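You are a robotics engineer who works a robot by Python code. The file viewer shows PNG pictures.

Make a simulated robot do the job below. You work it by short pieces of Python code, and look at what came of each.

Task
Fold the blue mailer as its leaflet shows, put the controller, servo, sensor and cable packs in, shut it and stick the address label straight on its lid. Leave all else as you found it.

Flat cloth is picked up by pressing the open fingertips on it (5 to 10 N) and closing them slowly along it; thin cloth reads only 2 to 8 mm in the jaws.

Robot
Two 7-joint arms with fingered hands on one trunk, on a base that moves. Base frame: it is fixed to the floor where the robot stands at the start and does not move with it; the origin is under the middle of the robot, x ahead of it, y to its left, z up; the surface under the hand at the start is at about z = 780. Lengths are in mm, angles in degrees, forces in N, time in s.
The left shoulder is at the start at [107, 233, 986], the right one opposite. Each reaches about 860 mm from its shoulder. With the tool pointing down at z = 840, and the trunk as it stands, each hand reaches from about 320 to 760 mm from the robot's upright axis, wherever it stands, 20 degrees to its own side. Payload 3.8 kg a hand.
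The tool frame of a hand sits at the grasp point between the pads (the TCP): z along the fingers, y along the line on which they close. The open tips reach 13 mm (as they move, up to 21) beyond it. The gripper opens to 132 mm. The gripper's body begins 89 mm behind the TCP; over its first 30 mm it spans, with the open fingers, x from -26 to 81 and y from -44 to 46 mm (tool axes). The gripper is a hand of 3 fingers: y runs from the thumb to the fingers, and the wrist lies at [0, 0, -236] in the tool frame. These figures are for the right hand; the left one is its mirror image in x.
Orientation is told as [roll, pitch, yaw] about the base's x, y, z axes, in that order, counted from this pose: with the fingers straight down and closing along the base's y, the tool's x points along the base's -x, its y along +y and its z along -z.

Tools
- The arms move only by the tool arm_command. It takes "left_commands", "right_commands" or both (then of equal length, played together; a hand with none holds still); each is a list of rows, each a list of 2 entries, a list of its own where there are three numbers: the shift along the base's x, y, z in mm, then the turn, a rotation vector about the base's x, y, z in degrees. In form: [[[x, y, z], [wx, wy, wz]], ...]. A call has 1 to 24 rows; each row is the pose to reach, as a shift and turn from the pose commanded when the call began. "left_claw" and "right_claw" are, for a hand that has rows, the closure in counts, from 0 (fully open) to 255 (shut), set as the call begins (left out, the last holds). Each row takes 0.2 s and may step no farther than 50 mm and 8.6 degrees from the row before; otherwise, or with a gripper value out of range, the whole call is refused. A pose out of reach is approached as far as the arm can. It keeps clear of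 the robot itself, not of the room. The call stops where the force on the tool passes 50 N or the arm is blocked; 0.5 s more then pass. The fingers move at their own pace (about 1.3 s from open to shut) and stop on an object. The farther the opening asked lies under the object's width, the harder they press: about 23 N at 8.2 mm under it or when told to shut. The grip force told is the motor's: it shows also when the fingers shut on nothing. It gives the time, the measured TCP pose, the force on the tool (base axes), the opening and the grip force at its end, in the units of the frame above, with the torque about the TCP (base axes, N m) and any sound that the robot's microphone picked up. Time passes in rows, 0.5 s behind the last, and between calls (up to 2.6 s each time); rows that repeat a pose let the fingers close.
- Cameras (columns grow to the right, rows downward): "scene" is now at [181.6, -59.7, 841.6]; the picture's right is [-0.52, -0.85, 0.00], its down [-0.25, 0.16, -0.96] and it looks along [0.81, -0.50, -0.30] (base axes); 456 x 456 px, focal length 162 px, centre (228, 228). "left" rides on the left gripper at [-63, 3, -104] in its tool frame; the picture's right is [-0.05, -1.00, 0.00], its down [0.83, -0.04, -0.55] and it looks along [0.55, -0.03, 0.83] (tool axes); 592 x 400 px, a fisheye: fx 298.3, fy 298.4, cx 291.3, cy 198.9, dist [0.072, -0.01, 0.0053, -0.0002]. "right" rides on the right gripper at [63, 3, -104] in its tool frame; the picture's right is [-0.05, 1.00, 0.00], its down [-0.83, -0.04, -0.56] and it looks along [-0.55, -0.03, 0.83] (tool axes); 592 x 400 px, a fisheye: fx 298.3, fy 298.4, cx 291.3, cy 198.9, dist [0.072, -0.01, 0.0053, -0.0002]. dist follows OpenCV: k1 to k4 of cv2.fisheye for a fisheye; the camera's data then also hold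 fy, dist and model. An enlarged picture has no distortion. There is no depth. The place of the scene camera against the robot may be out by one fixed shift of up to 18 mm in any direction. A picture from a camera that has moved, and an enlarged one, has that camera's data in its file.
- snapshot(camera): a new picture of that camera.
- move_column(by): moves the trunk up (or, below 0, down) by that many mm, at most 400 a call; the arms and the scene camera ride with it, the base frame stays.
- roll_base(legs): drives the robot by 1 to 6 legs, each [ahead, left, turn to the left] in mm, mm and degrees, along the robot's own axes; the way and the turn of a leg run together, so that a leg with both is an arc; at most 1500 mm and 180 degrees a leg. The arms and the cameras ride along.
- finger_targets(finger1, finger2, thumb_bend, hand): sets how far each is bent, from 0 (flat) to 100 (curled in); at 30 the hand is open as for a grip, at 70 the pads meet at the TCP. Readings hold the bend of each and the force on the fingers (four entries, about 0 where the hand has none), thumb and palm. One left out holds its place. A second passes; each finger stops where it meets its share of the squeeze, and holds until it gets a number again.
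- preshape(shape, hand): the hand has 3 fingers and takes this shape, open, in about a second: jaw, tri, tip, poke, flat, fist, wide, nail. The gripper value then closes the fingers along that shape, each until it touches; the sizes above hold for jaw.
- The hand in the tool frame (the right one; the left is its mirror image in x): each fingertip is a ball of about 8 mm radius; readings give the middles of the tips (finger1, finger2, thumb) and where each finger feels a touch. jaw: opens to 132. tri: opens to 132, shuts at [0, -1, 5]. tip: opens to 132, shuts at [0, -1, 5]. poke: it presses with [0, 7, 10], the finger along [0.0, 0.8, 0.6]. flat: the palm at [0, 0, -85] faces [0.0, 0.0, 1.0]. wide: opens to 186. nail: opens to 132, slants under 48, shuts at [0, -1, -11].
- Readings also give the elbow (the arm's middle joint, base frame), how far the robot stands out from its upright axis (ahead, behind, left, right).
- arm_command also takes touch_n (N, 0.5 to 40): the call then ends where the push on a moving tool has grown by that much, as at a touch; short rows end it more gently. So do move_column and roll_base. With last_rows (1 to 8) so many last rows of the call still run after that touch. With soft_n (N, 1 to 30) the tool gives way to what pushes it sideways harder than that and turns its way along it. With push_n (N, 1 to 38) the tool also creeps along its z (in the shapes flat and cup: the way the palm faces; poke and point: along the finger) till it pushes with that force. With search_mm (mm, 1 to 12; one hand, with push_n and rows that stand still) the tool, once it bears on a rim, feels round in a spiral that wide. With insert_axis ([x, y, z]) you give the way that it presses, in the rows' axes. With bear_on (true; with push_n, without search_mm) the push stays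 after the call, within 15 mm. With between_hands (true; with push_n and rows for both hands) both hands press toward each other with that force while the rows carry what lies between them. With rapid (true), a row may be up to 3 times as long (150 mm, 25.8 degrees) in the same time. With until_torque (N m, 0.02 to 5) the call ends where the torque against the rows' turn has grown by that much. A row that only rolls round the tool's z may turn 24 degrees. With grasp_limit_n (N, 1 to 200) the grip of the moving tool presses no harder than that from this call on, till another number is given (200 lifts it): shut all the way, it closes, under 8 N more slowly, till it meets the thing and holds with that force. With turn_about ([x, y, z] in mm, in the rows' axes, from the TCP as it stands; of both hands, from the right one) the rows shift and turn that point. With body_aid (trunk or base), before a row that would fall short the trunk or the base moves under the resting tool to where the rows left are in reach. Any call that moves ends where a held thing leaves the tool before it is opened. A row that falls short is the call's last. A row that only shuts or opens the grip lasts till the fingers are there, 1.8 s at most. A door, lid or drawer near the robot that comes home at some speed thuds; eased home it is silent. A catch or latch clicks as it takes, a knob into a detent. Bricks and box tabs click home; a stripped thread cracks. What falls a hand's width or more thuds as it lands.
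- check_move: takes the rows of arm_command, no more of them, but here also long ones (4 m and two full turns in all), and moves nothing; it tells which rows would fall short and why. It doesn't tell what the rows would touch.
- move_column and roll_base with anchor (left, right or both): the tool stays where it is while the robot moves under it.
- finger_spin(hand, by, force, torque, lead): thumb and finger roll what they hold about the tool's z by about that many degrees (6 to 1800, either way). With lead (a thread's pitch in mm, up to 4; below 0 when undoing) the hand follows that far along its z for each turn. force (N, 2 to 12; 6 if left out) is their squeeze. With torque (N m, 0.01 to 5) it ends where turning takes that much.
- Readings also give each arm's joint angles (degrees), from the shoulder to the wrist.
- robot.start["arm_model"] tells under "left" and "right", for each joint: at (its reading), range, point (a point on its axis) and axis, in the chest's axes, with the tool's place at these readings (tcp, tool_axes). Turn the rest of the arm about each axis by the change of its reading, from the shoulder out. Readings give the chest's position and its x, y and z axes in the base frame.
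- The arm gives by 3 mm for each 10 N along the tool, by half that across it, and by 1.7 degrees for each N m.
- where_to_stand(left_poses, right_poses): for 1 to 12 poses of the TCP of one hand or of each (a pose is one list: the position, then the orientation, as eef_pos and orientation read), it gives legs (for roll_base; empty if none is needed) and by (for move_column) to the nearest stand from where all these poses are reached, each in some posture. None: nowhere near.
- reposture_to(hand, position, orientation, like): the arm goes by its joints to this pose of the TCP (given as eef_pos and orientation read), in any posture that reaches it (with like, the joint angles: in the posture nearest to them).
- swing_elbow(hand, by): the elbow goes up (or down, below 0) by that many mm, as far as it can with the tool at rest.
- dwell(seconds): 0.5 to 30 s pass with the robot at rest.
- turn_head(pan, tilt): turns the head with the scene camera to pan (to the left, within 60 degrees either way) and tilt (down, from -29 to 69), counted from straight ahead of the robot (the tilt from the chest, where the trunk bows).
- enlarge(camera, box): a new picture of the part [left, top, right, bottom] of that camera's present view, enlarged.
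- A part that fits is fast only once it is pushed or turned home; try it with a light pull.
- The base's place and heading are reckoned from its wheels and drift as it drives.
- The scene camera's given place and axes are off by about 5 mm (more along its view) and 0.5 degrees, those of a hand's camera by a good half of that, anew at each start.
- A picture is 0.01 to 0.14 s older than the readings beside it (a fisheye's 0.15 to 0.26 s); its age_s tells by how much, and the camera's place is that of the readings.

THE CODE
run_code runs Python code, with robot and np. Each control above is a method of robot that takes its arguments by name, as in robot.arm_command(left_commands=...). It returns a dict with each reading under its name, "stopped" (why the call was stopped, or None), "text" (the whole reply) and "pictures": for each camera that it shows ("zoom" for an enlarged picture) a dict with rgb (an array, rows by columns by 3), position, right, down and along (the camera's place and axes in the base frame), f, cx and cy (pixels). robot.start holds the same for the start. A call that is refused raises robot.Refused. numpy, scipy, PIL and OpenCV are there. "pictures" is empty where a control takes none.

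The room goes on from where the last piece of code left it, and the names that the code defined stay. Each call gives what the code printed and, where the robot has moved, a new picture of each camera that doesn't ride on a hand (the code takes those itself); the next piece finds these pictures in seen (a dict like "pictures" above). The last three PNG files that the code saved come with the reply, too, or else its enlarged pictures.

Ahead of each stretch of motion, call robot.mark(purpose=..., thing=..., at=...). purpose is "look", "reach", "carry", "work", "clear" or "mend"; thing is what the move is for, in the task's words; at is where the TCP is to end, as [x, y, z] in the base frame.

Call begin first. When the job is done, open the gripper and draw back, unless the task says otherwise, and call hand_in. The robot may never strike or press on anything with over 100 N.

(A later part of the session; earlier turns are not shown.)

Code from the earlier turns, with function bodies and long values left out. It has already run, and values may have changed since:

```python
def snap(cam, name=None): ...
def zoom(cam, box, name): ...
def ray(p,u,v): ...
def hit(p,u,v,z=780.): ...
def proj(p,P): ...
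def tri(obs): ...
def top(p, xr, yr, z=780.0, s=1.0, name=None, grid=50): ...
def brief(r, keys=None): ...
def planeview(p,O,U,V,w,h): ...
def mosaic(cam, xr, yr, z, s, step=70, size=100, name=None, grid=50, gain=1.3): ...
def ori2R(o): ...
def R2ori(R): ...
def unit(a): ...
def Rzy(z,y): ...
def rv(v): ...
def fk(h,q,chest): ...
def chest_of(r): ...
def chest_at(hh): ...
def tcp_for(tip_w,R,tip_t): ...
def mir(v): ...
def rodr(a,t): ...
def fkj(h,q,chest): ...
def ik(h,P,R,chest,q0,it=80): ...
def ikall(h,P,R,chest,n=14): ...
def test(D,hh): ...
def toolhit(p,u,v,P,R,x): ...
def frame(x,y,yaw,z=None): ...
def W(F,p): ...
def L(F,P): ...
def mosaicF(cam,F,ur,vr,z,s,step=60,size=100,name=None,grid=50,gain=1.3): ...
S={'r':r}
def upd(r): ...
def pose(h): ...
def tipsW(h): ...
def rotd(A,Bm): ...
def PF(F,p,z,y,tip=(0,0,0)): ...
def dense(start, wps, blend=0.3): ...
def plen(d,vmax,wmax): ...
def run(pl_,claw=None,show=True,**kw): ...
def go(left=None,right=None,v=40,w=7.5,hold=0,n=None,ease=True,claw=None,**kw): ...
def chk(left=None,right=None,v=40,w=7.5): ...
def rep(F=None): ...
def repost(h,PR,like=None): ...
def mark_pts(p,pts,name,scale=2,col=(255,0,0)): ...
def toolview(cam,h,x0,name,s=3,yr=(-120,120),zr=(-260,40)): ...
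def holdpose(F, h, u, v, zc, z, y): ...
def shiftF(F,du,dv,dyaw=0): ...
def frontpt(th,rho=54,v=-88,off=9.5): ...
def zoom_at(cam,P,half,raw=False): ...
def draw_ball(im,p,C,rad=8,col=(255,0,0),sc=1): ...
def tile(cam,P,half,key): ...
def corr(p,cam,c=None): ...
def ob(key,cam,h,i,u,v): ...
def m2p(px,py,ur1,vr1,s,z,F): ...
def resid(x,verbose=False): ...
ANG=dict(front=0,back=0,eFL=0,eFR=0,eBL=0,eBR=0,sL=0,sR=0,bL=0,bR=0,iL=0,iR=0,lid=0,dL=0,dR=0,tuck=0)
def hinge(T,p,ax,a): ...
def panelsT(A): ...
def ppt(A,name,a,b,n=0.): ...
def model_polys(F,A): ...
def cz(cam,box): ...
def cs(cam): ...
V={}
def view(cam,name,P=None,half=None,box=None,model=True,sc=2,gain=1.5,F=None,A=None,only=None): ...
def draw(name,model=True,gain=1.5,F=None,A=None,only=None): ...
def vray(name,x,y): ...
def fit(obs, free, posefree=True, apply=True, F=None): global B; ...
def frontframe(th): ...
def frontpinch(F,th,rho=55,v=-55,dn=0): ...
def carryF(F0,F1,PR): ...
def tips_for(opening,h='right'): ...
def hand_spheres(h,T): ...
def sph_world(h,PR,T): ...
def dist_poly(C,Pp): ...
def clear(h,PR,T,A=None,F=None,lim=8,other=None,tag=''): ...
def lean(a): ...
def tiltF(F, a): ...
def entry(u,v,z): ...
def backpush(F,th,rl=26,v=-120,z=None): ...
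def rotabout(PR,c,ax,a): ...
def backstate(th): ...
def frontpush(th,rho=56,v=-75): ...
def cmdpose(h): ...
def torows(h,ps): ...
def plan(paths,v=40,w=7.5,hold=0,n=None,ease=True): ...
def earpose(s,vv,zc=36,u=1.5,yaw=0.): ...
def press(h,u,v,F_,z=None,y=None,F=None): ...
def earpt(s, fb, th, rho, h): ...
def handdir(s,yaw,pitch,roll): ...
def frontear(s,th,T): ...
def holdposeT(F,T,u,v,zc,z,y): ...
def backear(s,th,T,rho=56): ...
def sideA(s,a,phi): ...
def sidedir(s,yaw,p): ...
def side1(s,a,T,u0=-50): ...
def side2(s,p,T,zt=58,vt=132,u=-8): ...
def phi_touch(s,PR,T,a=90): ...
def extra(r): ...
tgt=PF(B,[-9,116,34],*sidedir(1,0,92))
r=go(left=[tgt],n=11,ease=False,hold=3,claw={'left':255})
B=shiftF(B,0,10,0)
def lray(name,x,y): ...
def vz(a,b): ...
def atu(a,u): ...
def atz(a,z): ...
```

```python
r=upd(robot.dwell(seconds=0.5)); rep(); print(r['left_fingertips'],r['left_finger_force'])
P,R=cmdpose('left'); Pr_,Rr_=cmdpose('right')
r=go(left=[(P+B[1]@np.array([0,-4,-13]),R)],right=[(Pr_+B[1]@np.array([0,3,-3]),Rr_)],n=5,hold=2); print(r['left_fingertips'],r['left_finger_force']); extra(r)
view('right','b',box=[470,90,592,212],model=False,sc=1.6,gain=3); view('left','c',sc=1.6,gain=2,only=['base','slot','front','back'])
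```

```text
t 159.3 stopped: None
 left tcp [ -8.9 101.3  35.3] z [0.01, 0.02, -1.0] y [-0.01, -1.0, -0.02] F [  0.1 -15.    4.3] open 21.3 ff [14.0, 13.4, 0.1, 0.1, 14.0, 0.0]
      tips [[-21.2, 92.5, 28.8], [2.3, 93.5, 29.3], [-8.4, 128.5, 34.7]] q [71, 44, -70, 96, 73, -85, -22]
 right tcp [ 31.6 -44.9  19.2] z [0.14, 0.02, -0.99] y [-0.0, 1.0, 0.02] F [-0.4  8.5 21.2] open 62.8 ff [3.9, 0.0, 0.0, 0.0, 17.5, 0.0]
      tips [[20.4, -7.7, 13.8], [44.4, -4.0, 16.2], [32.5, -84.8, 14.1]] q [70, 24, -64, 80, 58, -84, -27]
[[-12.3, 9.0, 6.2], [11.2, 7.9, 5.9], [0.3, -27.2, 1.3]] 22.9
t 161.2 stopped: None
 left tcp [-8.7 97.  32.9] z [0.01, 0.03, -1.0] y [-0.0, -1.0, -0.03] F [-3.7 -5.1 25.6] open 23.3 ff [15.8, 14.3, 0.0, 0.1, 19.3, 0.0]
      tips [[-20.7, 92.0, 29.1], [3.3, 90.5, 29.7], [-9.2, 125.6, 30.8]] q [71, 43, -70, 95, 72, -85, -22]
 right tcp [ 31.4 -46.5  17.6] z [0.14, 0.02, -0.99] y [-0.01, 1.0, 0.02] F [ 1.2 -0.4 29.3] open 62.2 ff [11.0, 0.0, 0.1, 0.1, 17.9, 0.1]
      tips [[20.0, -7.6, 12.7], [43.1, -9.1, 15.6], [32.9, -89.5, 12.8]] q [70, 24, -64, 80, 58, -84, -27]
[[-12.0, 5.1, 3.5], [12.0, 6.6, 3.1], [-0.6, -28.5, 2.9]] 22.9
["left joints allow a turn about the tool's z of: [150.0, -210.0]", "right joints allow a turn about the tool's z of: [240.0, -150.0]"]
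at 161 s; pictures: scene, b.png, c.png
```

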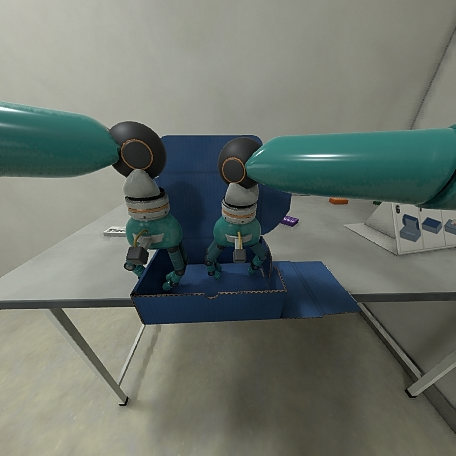

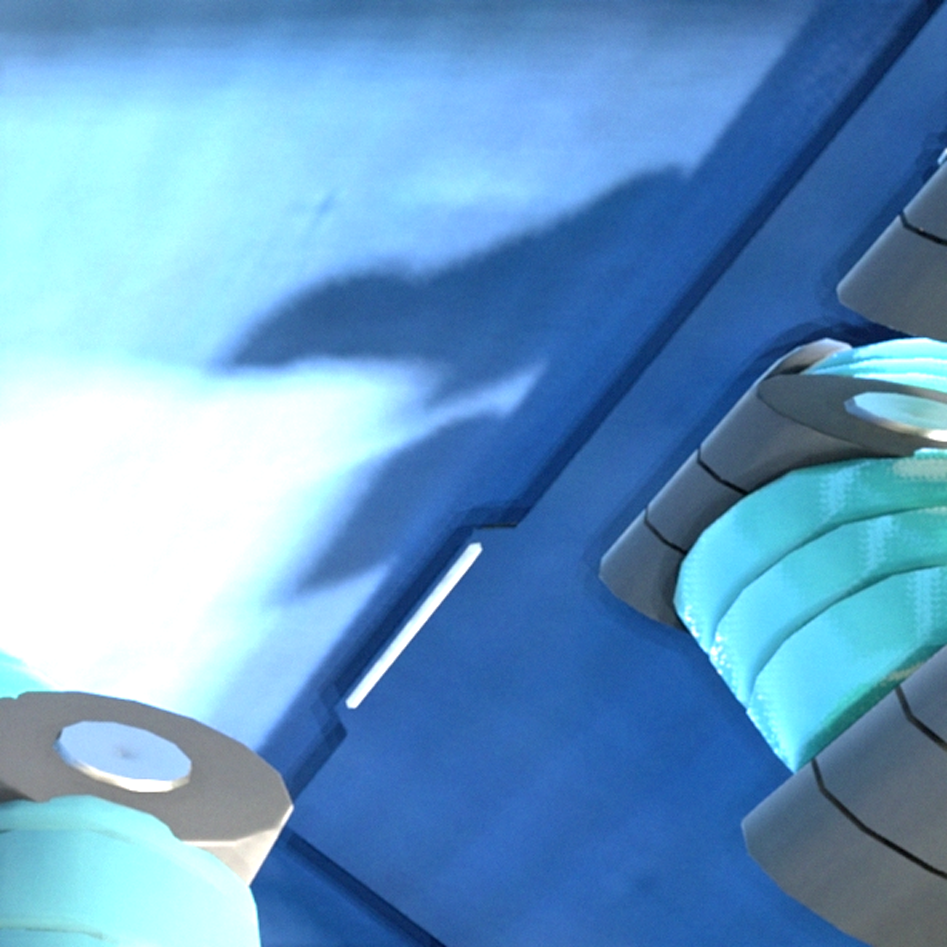

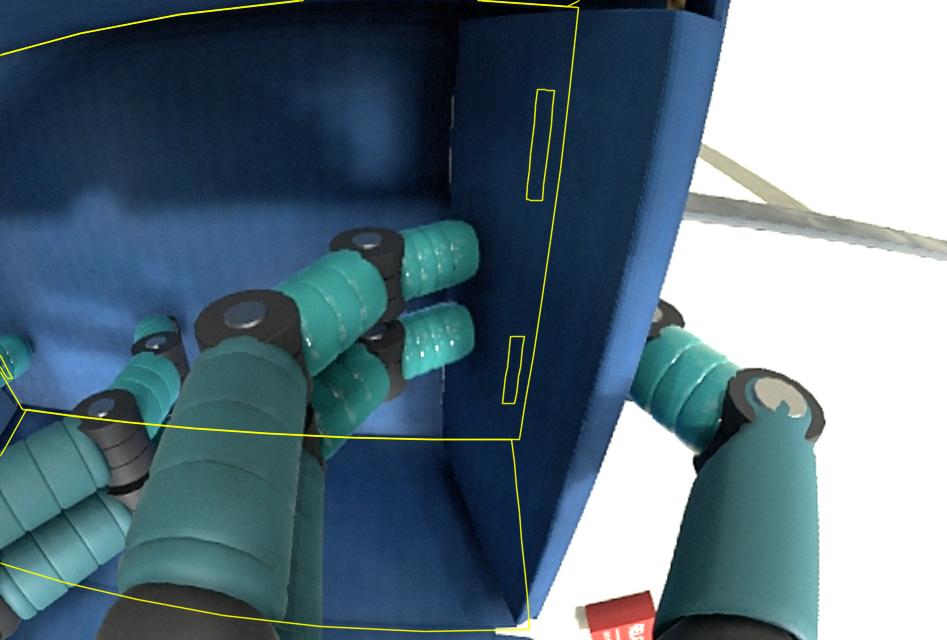

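```python
view('left','c',box=[250,45,320,125],model=False,sc=1.6,gain=3); view('right','b',box=[520,150,565,200],model=False,sc=1.6,gain=3); view('right','a',box=[545,0,592,70],model=False,sc=1.6,gain=3)
print(S['r']['left_touch'],S['r']['left_moment'])
```

```text
[[-12.8, 0.9, 5.3], [12.2, 0.6, 4.1], [0.0, -23.1, 1.6]] [0.04, 0.0, 0.0]
at 161 s; pictures: c.png, b.png, a.png
```

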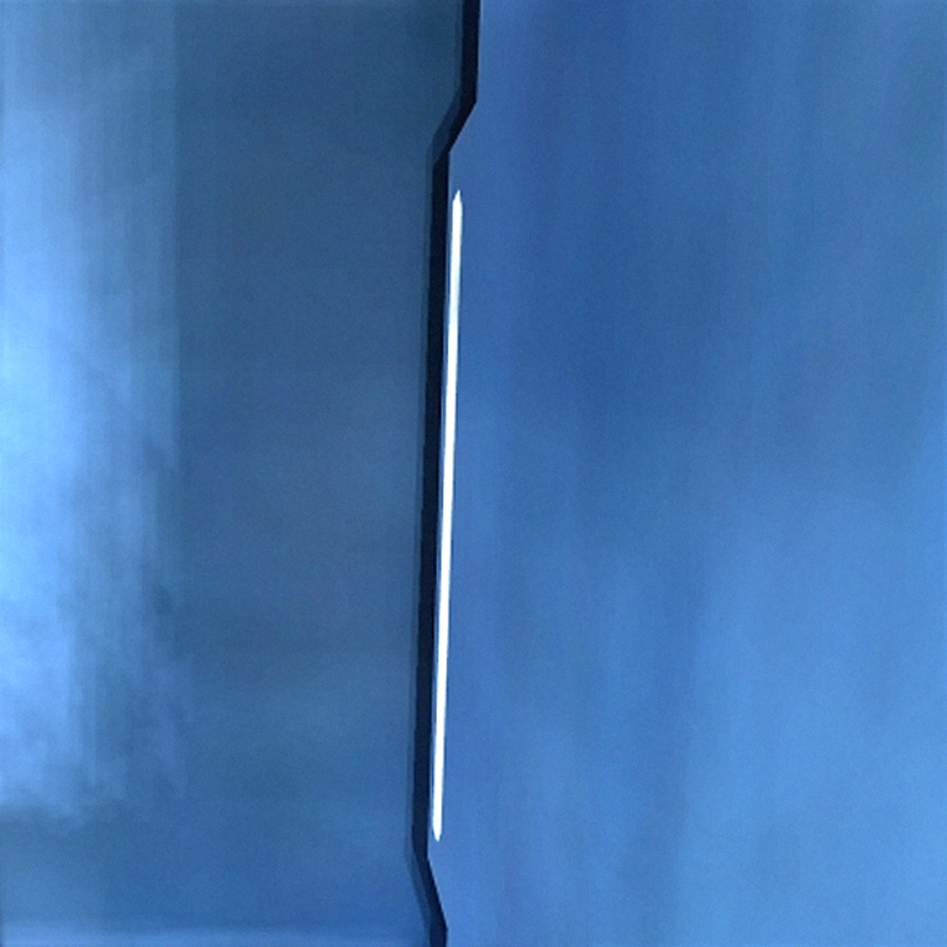

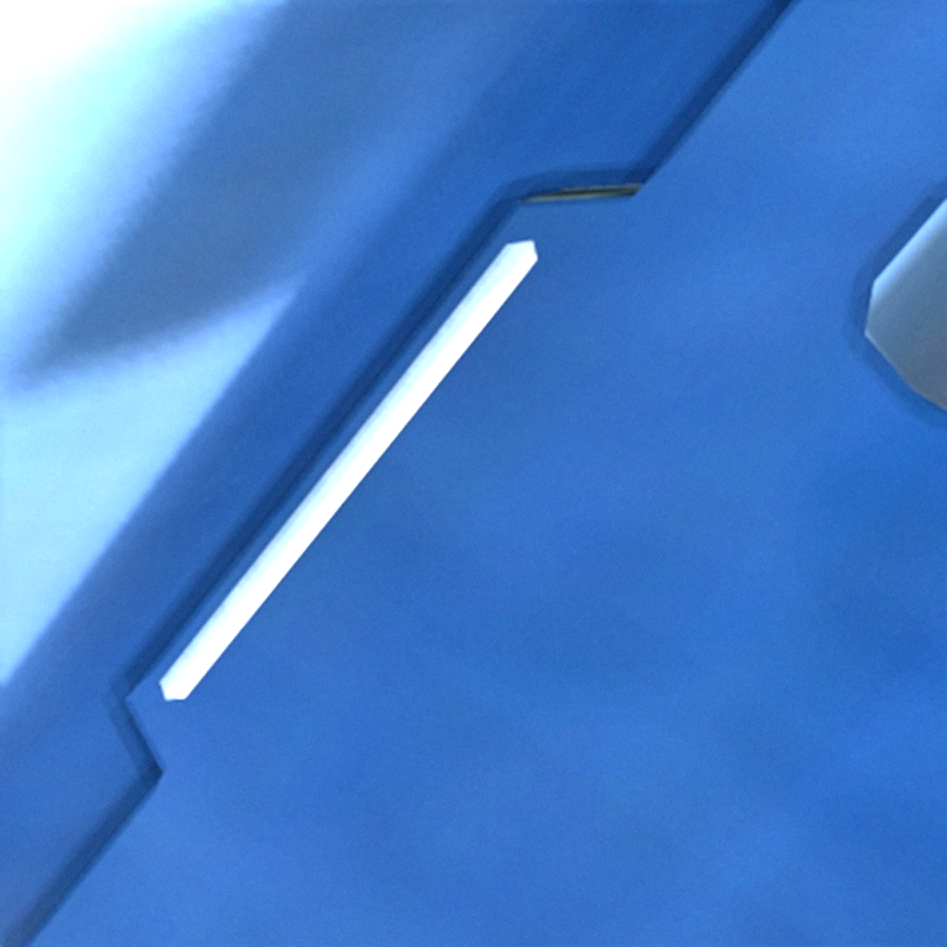

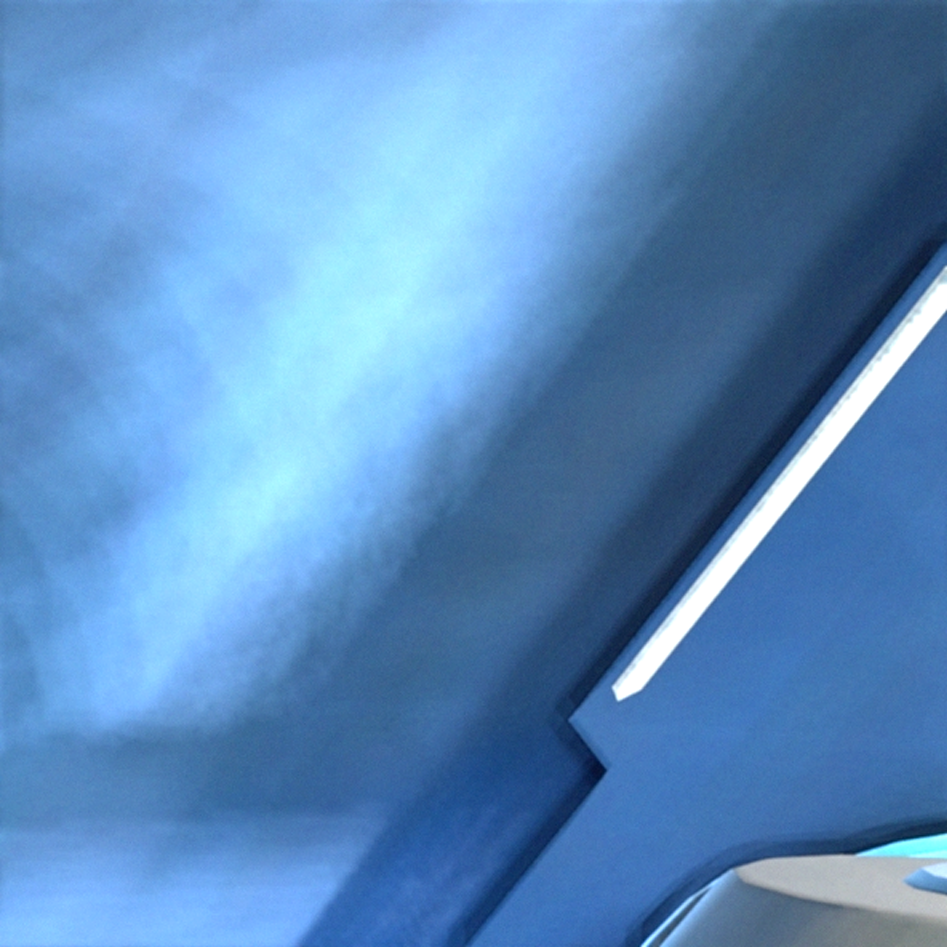

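```python
print('front tab corner',tri([(V['c'][0],(428+.5)/1.6-.5,(855+.5)/1.6-.5),(V['a'][0],(570+.5)/1.6-.5,(720+.5)/1.6-.5)]))
X,e=tri([(V['c'][0],428/1.6,855/1.6),(V['a'][0],570/1.6,720/1.6)]); print(L(B,X),e)
X,e=tri([(V['c'][0],437/1.6,838/1.6),(V['a'][0],618/1.6,695/1.6)]); print('rod end',L(B,X),e)
print('tab root',vz(('c',478,50),('a',540,850)))
view('scene','a',box=[125,283,153,311],model=False,gain=2.2); view('left','c',box=[380,0,470,60],model=False,sc=1.6,gain=2.2); view('left','b',box=[290,340,370,400],model=False,sc=1.6,gain=2.2)
```

```text
front tab corner (array([ 256.2, -126.5,  787.6]), [1.2, 1.2])
[-29.6  89.9   7.6] [1.2, 1.2]
rod end [-30.8  90.2   8.6] [1.3, 1.3]
tab root (array([-57.4,  91.1,   9.4]), np.float64(-24.981080254897627))
at 161 s; pictures: a.png, c.png, b.png
```

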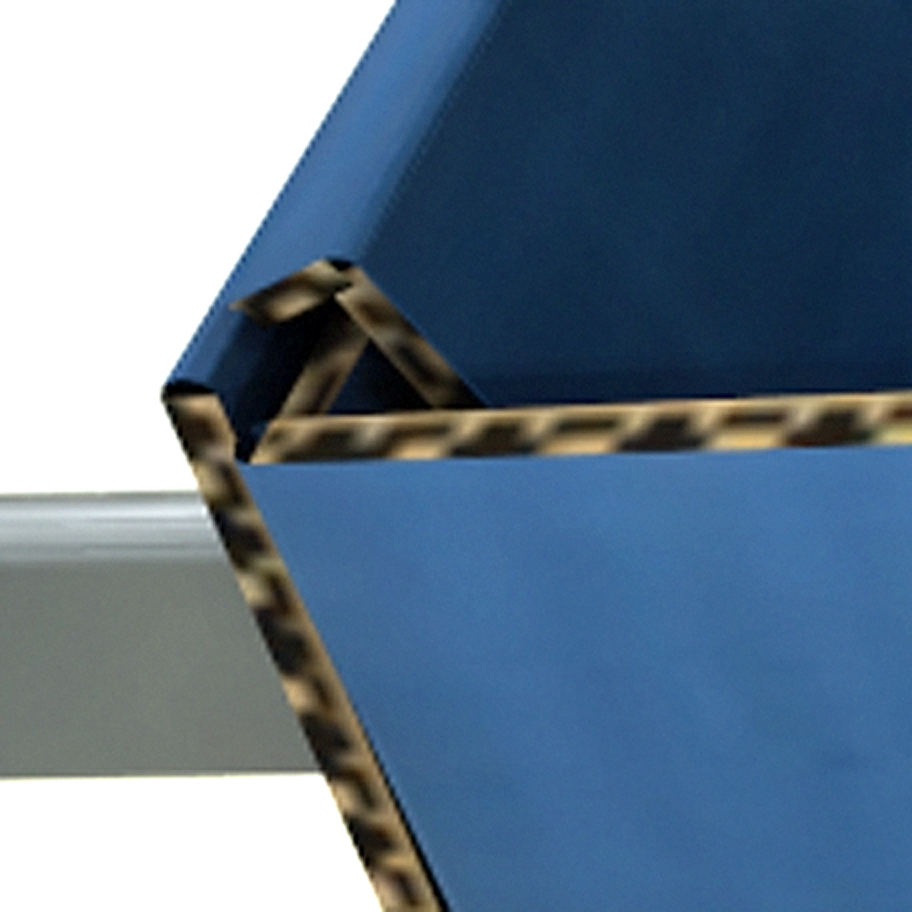

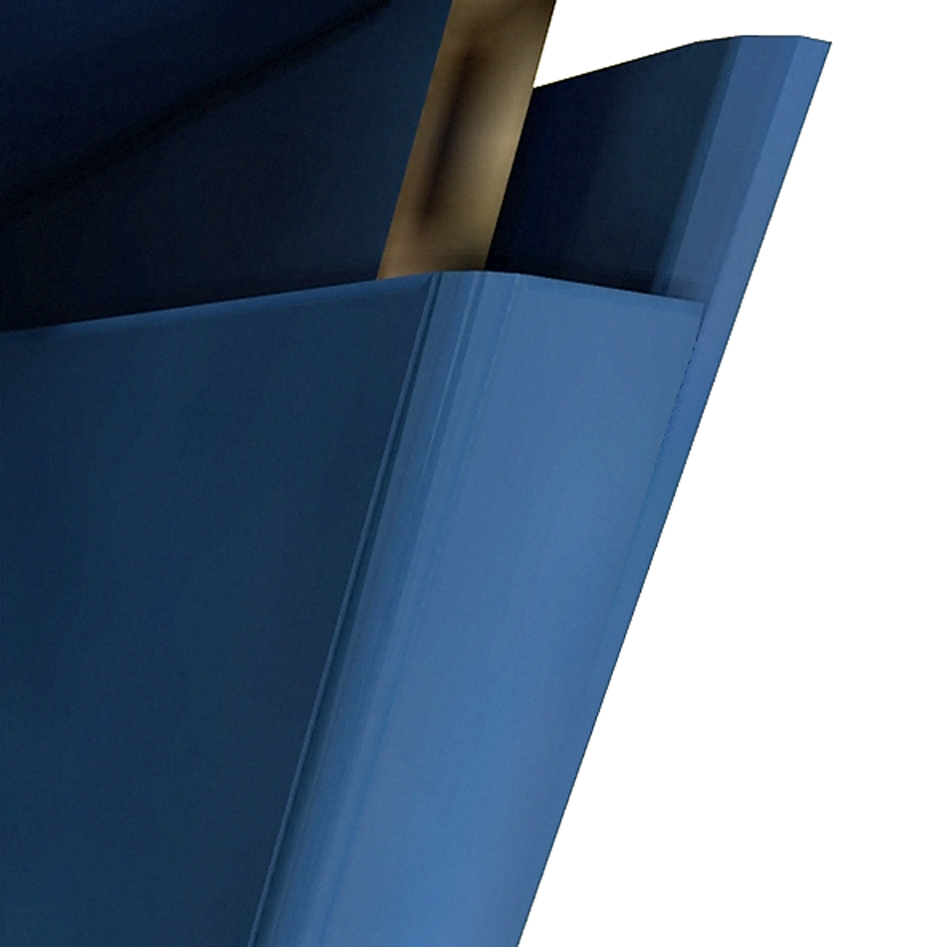

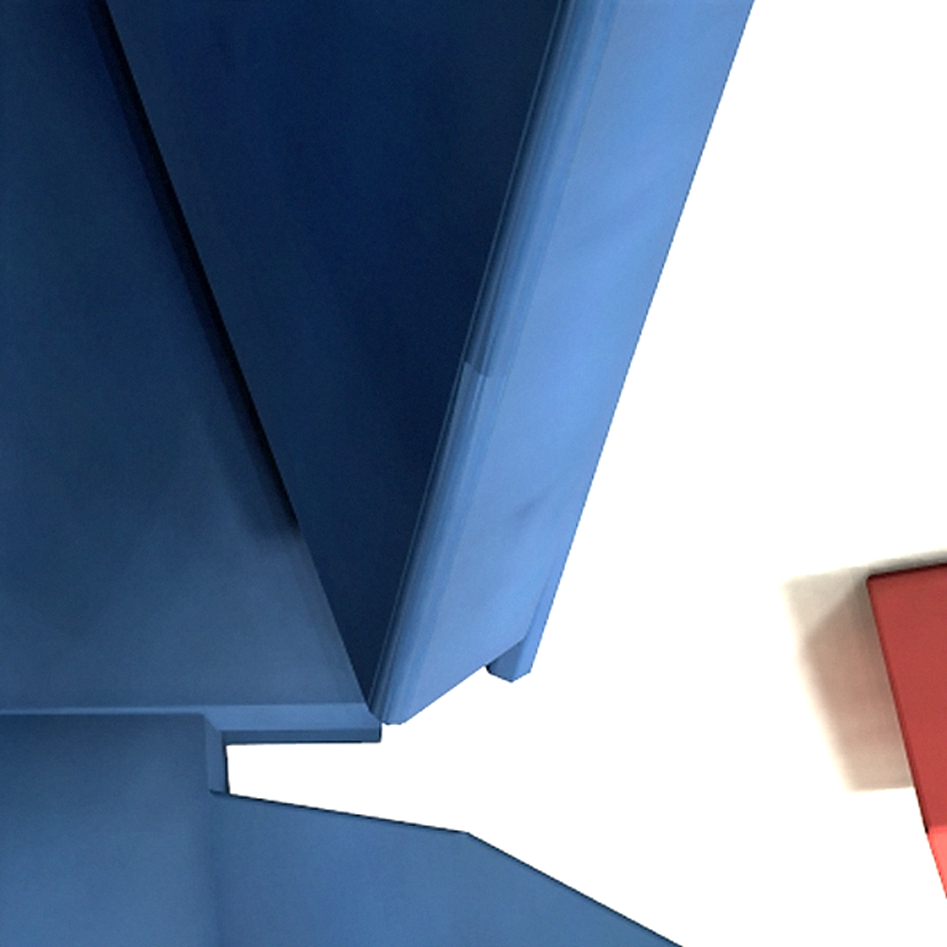

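```python
P,R=cmdpose('left'); Pm,_=pose('left'); print(L(B,P))
tgt=PF(B,[-9,104.5,55],*sidedir(1,0,94))
robot.mark(purpose="mend", thing="left inner wall of the blue mailer", at=tgt[0].round().tolist())
mid=(Pm+B[1]@np.array([0,3,3]),R)
r=run({'left':[mid]+plan({'left':[mid,tgt]},n=4,ease=False)['left'][1:]+[tgt]},claw={'left':197}); print(r['left_fingertips'],r['left_touch'],r['left_finger_force']); extra(r)
view('scene','a',box=[122,280,172,330],model=False,gain=2.2); view('left','c',sc=1.6,gain=2,only=['base','slot','front','back']); view('scene','b',box=[80,110,350,380])
```

```text
[-7.4 98.9 23.7]
t 162.7 stopped: None
 left tcp [-10.6 106.4  53.2] z [-0.01, 0.08, -1.0] y [-0.0, -1.0, -0.08] F [ 0.1 -6.9 -0.5] open 22.0 ff [3.6, 3.3, 0.0, 0.0, 0.9, 0.0]
      tips [[-23.2, 96.0, 47.2], [1.6, 95.8, 48.4], [-10.5, 129.9, 52.1]] q [73, 44, -70, 96, 74, -89, -21]
 right tcp [ 31.8 -46.4  19.1] z [0.14, 0.02, -0.99] y [-0.01, 1.0, 0.02] F [-2.3 -0.1 25.6] open 64.3 ff [9.8, 0.0, 0.0, 0.0, 15.5, 0.0]
      tips [[20.4, -7.6, 14.2], [44.3, -6.3, 16.5], [31.9, -89.4, 15.4]] q [70, 24, -64, 80, 58, -84, -27]
[[-12.5, 10.9, 5.3], [12.3, 10.9, 3.8], [0.1, -23.4, 2.9]] [[-10.5, 7.1, 6.8], [12.3, 5.0, 6.4], [0.0, -15.2, 2.2]] 0.0
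["left joints allow a turn about the tool's z of: [150.0, -200.0]"]
at 164 s; pictures: scene, a.png, c.png, b.png
```

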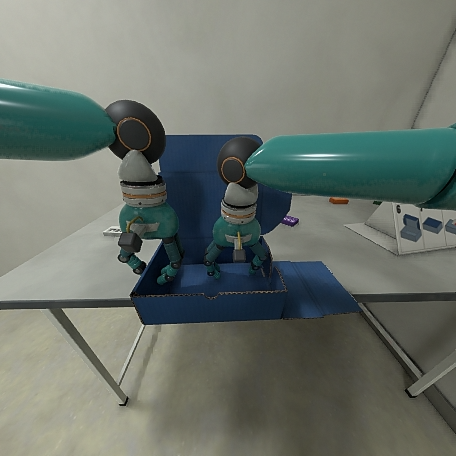

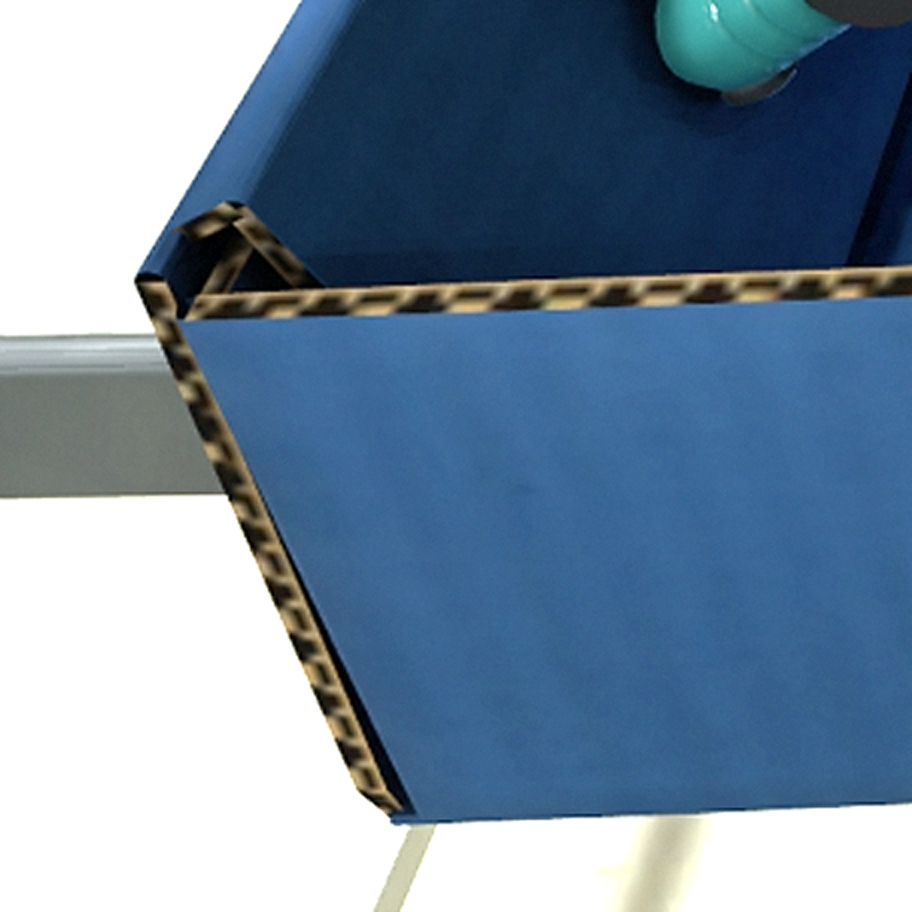

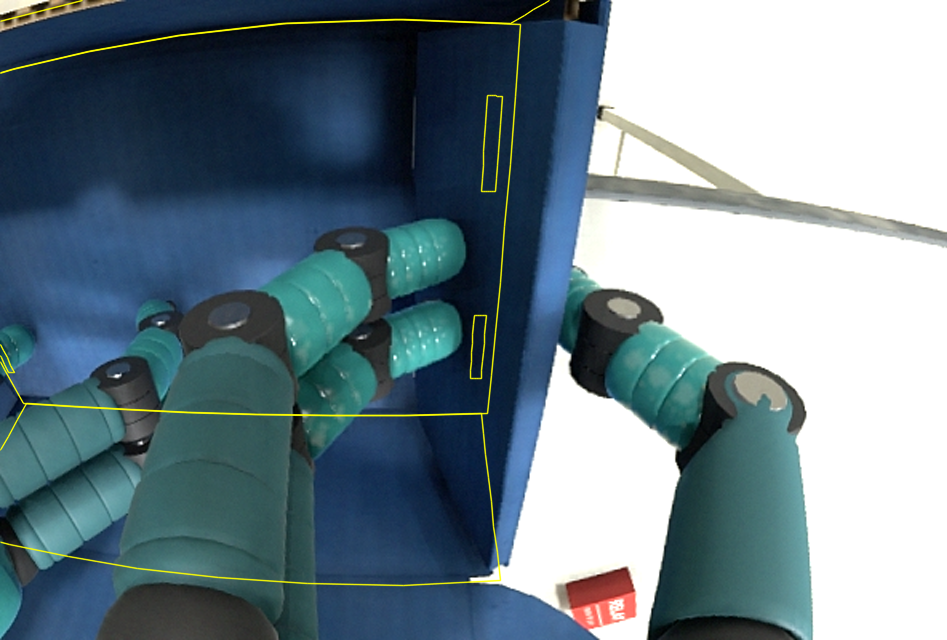

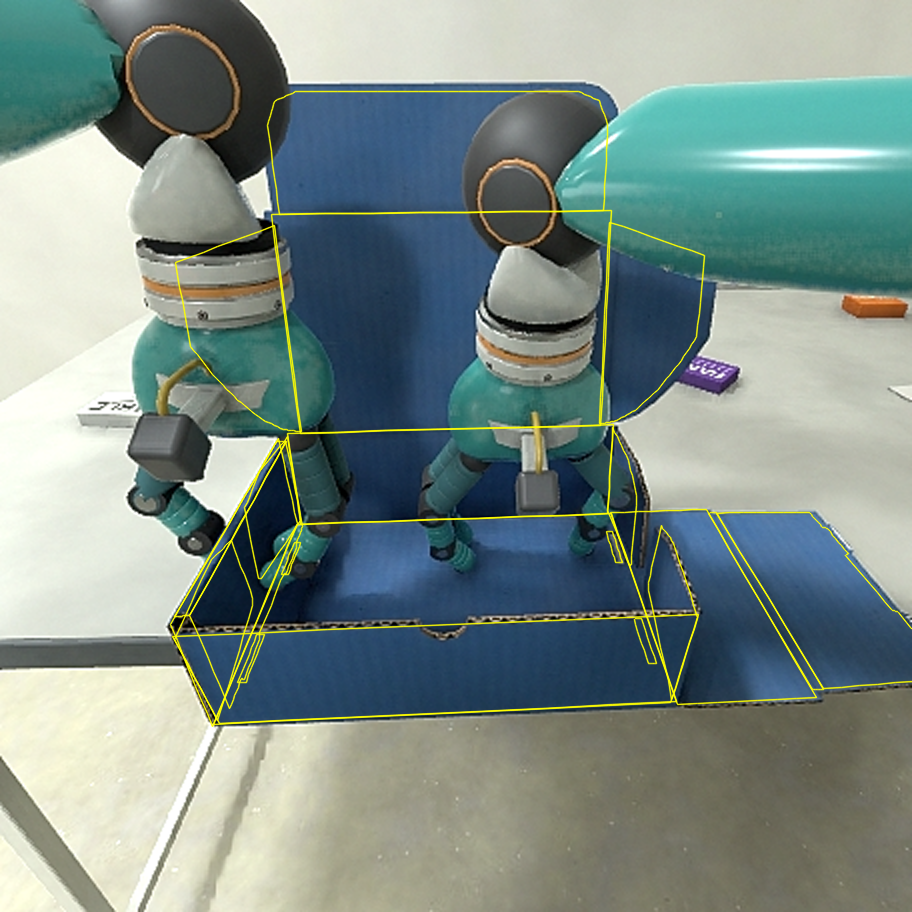

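```python
r=upd(robot.finger_targets(hand='left',finger1=55,finger2=55)); rep(); print(r['left_fingertips'])
P,R=cmdpose('left')
r=go(left=[(P+B[1]@np.array([0,-3,0]),R)],n=2,hold=1); print(r['left_fingertips'])
view('scene','a',box=[125,283,153,311],model=False,gain=2.2); view('left','c',box=[300,0,400,100],model=False,sc=1.6,gain=2.2); view('scene','b',box=[80,110,350,380])
```

```text
t 168.1 stopped: None
 left tcp [ -9.2 109.9  53.2] z [-0.01, 0.08, -1.0] y [-0.0, -1.0, -0.08] F [-0.2 -0.5 -0.5] open 41.2 ff [0.0, 0.7, 0.1, 0.0, 0.2, 0.1]
      tips [[-21.5, 77.0, 46.9], [2.7, 80.2, 48.8], [-8.8, 131.6, 52.8]] q [73, 44, -70, 96, 74, -89, -22]
 right tcp [ 31.7 -46.1  19.1] z [0.14, 0.02, -0.99] y [-0.01, 1.0, 0.02] F [-1.8 -0.3 27.1] open 64.5 ff [11.0, 0.0, 0.0, 0.0, 16.7, 0.0]
      tips [[19.8, -7.8, 14.1], [44.2, -5.9, 16.5], [31.9, -89.1, 15.4]] q [70, 24, -64, 80, 58, -84, -27]
[[-12.2, 33.3, 3.7], [12.0, 29.9, 1.9], [0.4, -21.6, 2.2]]
t 169.3 stopped: None
 left tcp [ -9.2 108.3  52.7] z [-0.01, 0.08, -1.0] y [-0.0, -1.0, -0.08] F [-1.   0.5  1. ] open 41.9 ff [0.7, 0.0, 0.0, 0.0, 1.0, 0.0]
      tips [[-21.2, 75.2, 44.9], [3.0, 74.7, 47.8], [-8.8, 131.8, 51.6]] q [73, 44, -70, 96, 74, -89, -22]
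 right tcp [ 31.7 -46.1  19.1] z [0.14, 0.02, -0.99] y [-0.01, 1.0, 0.02] F [-2.4 -0.3 27.6] open 64.5 ff [10.7, 0.0, 0.0, 0.1, 16.9, 0.0]
      tips [[19.8, -7.8, 14.1], [44.2, -5.9, 16.5], [31.9, -89.1, 15.4]] q [70, 24, -64, 80, 58, -84, -27]
[[-11.9, 33.6, 5.2], [12.3, 33.8, 2.0], [0.4, -23.4, 3.0]]
at 169 s; pictures: scene, a.png, c.png, b.png
```

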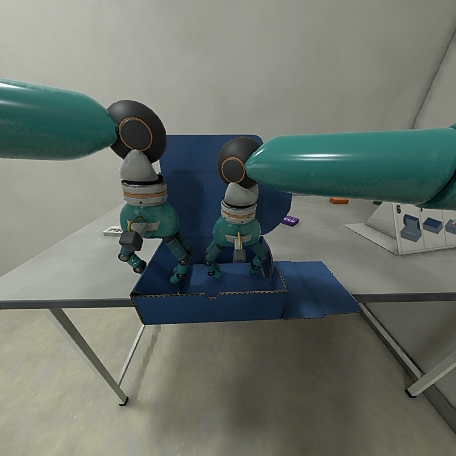

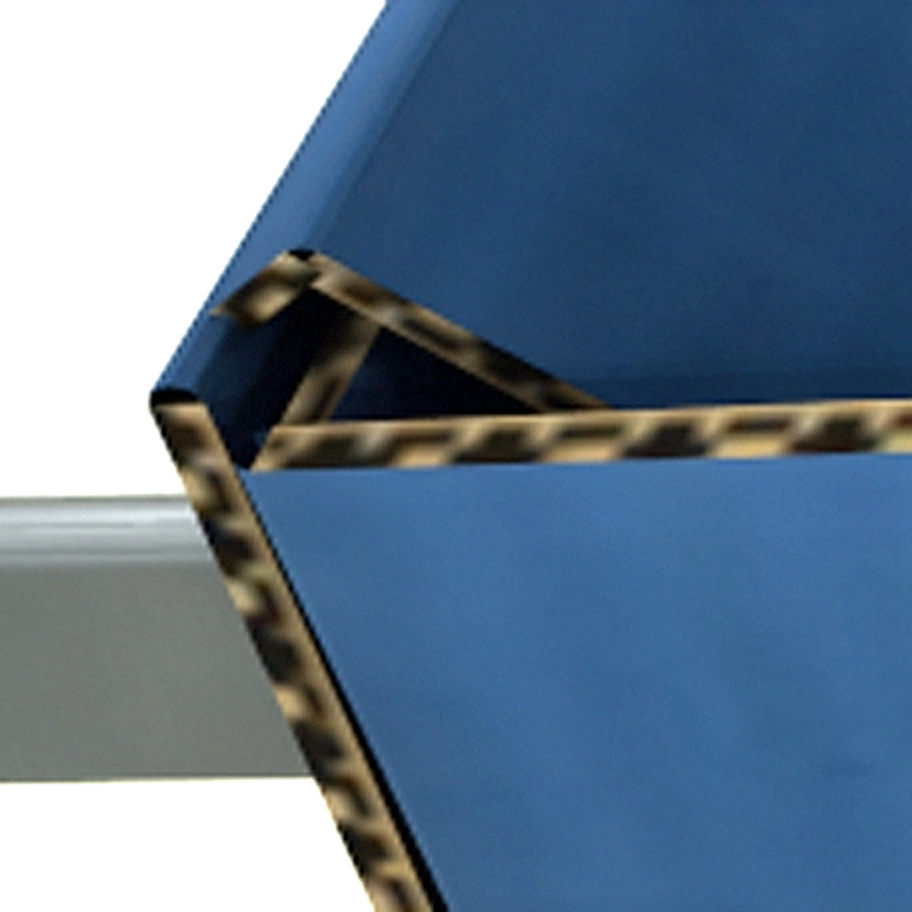

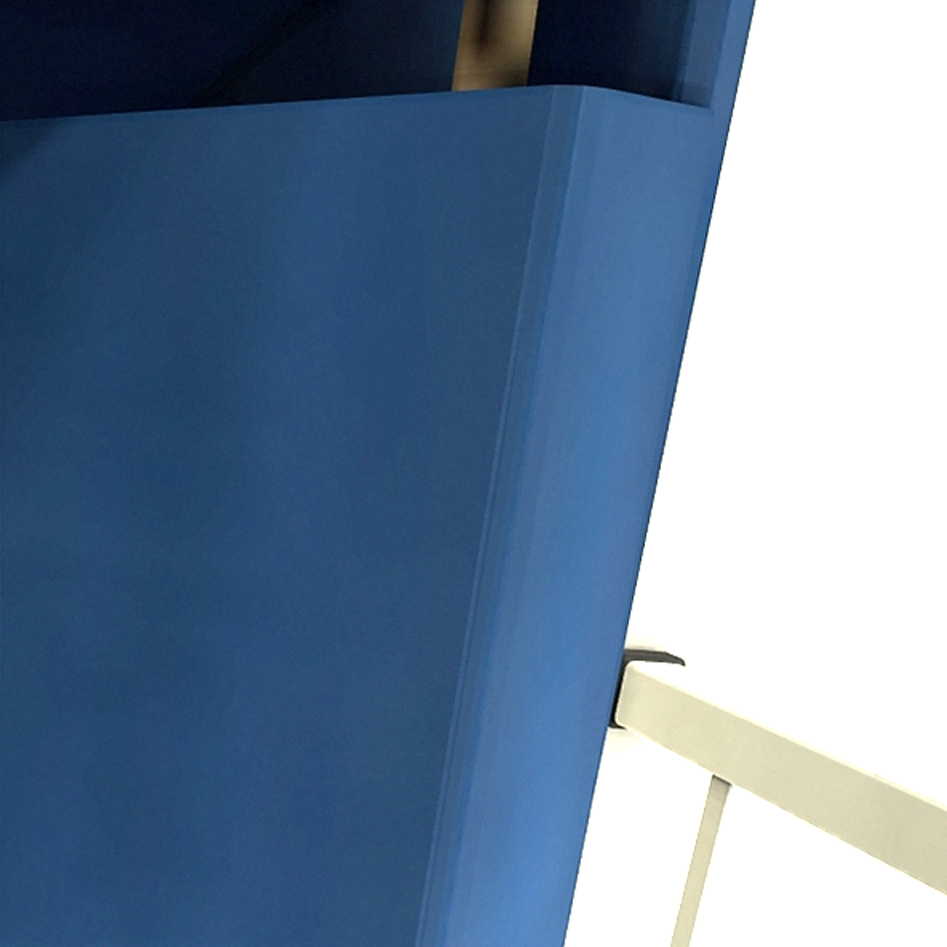

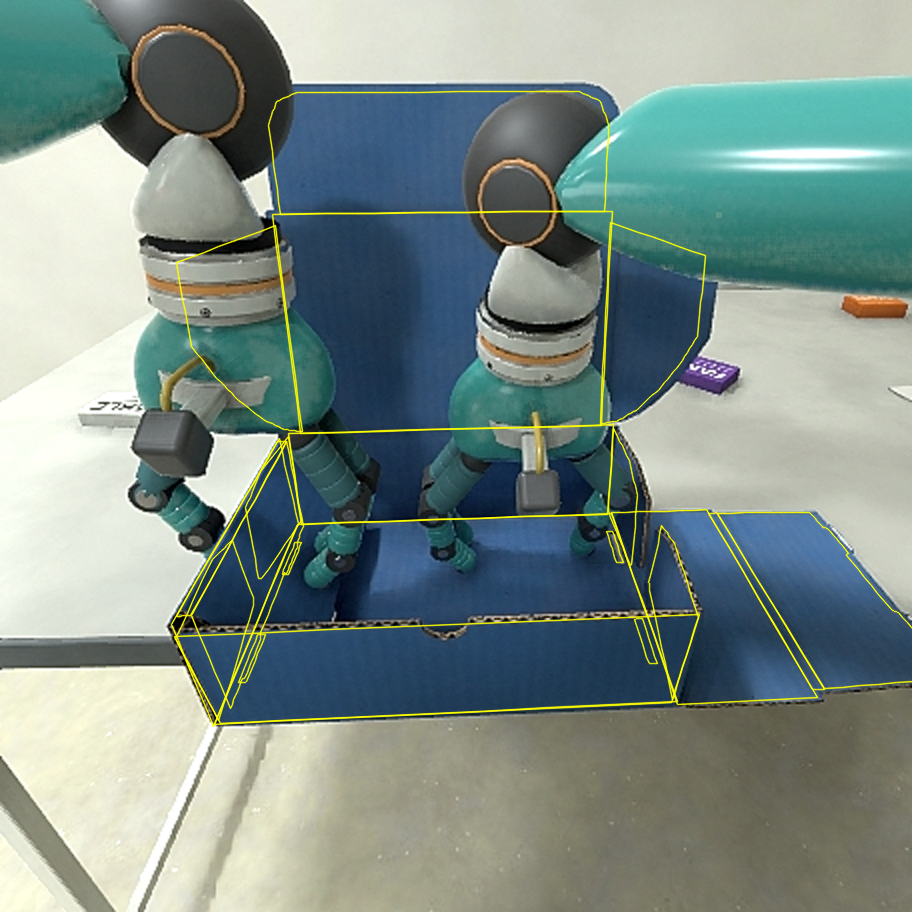

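```python
for d in (4,2):
    P,R=cmdpose('left')
    r=go(left=[(P+B[1]@np.array([0,-d,0]),R)],n=2,hold=1)
    if r['left_finger forces'][4]>6: break
view('scene','a',box=[125,283,153,311],model=False,gain=2.2); view('left','c',box=[300,0,400,100],model=False,sc=1.6,gain=2.2); view('left','b',box=[270,310,360,400],model=False,sc=1.6,gain=2.2)
```

```text
t 170.5 stopped: stopped in row 3 (left hand): the held thing left the tool; the commanded pose is now the measured one
 left tcp [ -7.3 104.6  53.5] z [-0.01, 0.08, -1.0] y [-0.0, -1.0, -0.08] F [-0.7  0.7 -1. ] open 43.7 ff [0.1, 0.2, 0.0, 0.0, 1.1, 0.1]
      tips [[-19.8, 70.9, 48.0], [4.8, 72.1, 47.2], [-7.6, 128.3, 52.4]] q [74, 44, -69, 96, 74, -89, -21]
 right tcp [ 33.2 -45.2  17.8] z [0.14, 0.02, -0.99] y [-0.01, 1.0, 0.02] F [-0.3  0.2  0.7] open 65.3 ff [0.8, 0.1, 0.0, 0.1, 0.1, 0.0]
      tips [[21.7, -5.8, 11.8], [45.8, -5.0, 15.2], [34.0, -87.9, 12.7]] q [70, 24, -64, 80, 58, -84, -27]
t 171.5 stopped: stopped in row 3 (left hand): the held thing left the tool; the commanded pose is now the measured one
 left tcp [ -7.1 103.6  55.8] z [-0.01, 0.08, -1.0] y [-0.0, -1.0, -0.08] F [ 0.5 -0.2  0. ] open 43.1 ff [0.4, 0.2, 0.0, 0.0, 0.7, 0.1]
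      tips [[-19.5, 70.0, 50.3], [5.1, 71.1, 49.5], [-6.5, 127.3, 54.8]] q [74, 43, -69, 96, 74, -90, -21]
 right tcp [ 32.8 -46.3  20.8] z [0.14, 0.02, -0.99] y [-0.01, 1.0, 0.02] F [-0.2  0.7 -0.5] open 66.0 ff [0.0, 0.0, 0.0, 0.0, 0.0, 0.0]
      tips [[21.8, -5.2, 14.8], [45.4, -6.2, 18.2], [33.6, -87.9, 16.6]] q [70, 24, -64, 80, 58, -84, -27]
at 172 s; pictures: scene, a.png, c.png, b.png
```

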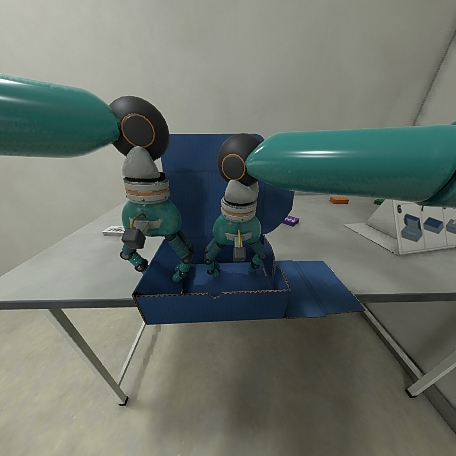

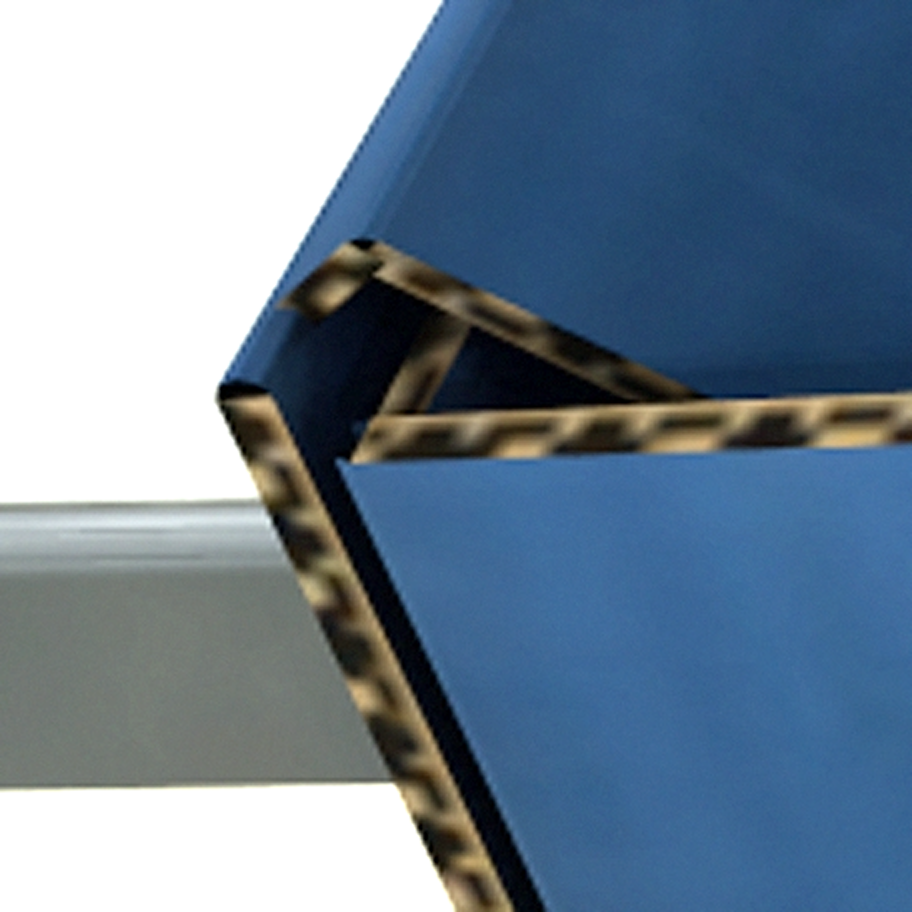

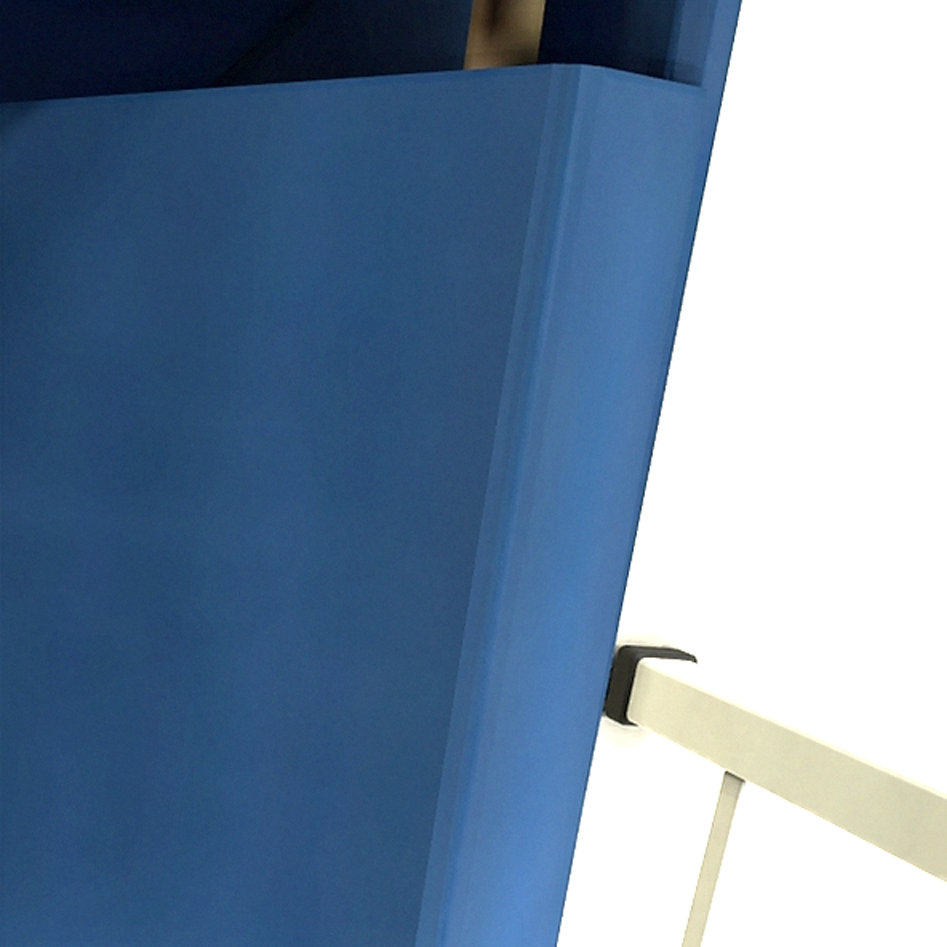

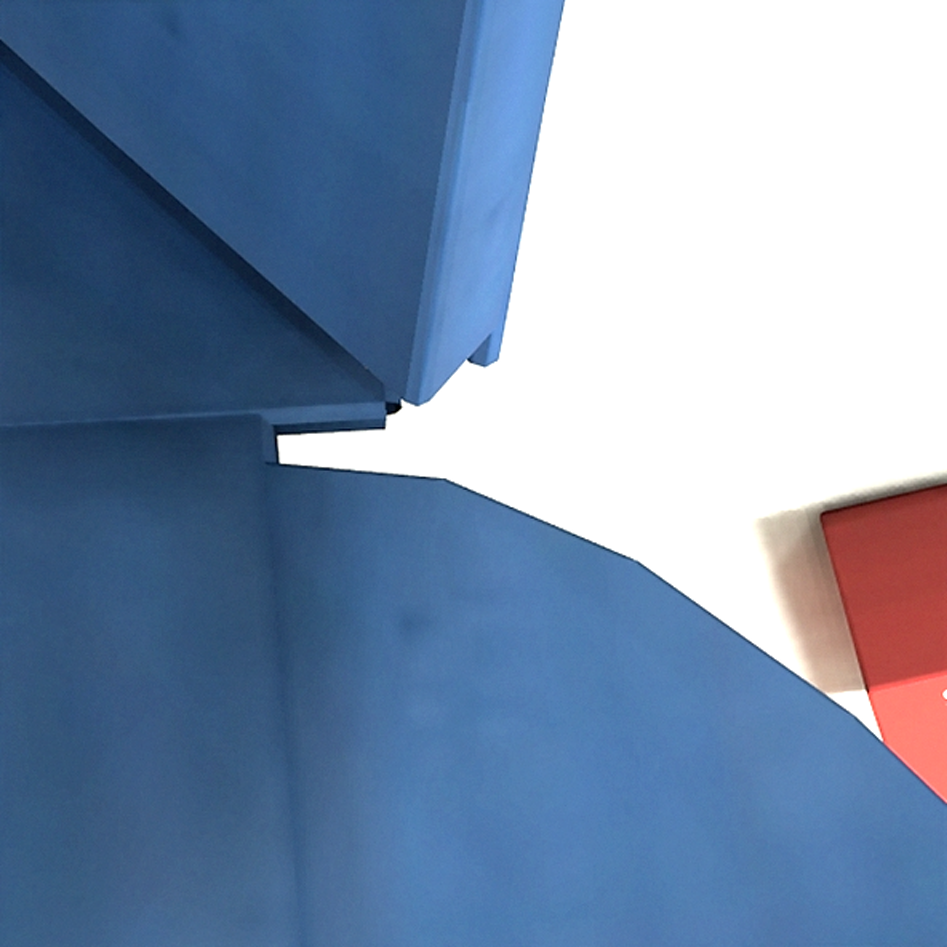

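```python
P,R=pose('right')
r=run({'right':[(P+[0,0,-4],R)]+[(P+[0,0,-6],R)]*6},push_n=28,bear_on=True)
B=shiftF(B,0,-5,0); ANG.update(sideA(1,86,135)); ANG.update(back=88,lid=-1.5,front=86)
view('scene','a',box=[100,170,380,450]); view('scene','b',box=[120,260,190,330]); view('right','c',sc=1.6)
```

```text
t 173.8 stopped: stopped in row 7 (left hand): the held thing left the tool; the commanded pose is now the measured one
 left tcp [ -7.9 104.3  54.3] z [-0.01, 0.08, -1.0] y [-0.0, -1.0, -0.08] F [0.7 0.2 0.4] open 42.5 ff [0.1, 0.2, 0.1, 0.1, 0.7, 0.1]
      tips [[-20.4, 71.9, 48.4], [4.2, 71.8, 48.0], [-7.3, 127.9, 53.3]] q [74, 44, -69, 96, 74, -90, -21]
 right tcp [ 36.  -43.   19.6] z [0.14, 0.03, -0.99] y [-0.01, 1.0, 0.03] F [ 0.3 -0.7  1.9] open 65.3 ff [2.0, 0.0, 0.0, 0.0, 0.1, 0.0]
      tips [[24.5, 0.1, 11.3], [48.5, -2.8, 17.3], [37.6, -82.9, 14.0]] q [70, 24, -64, 80, 58, -84, -27]
at 174 s; pictures: scene, a.png, b.png, c.png
```

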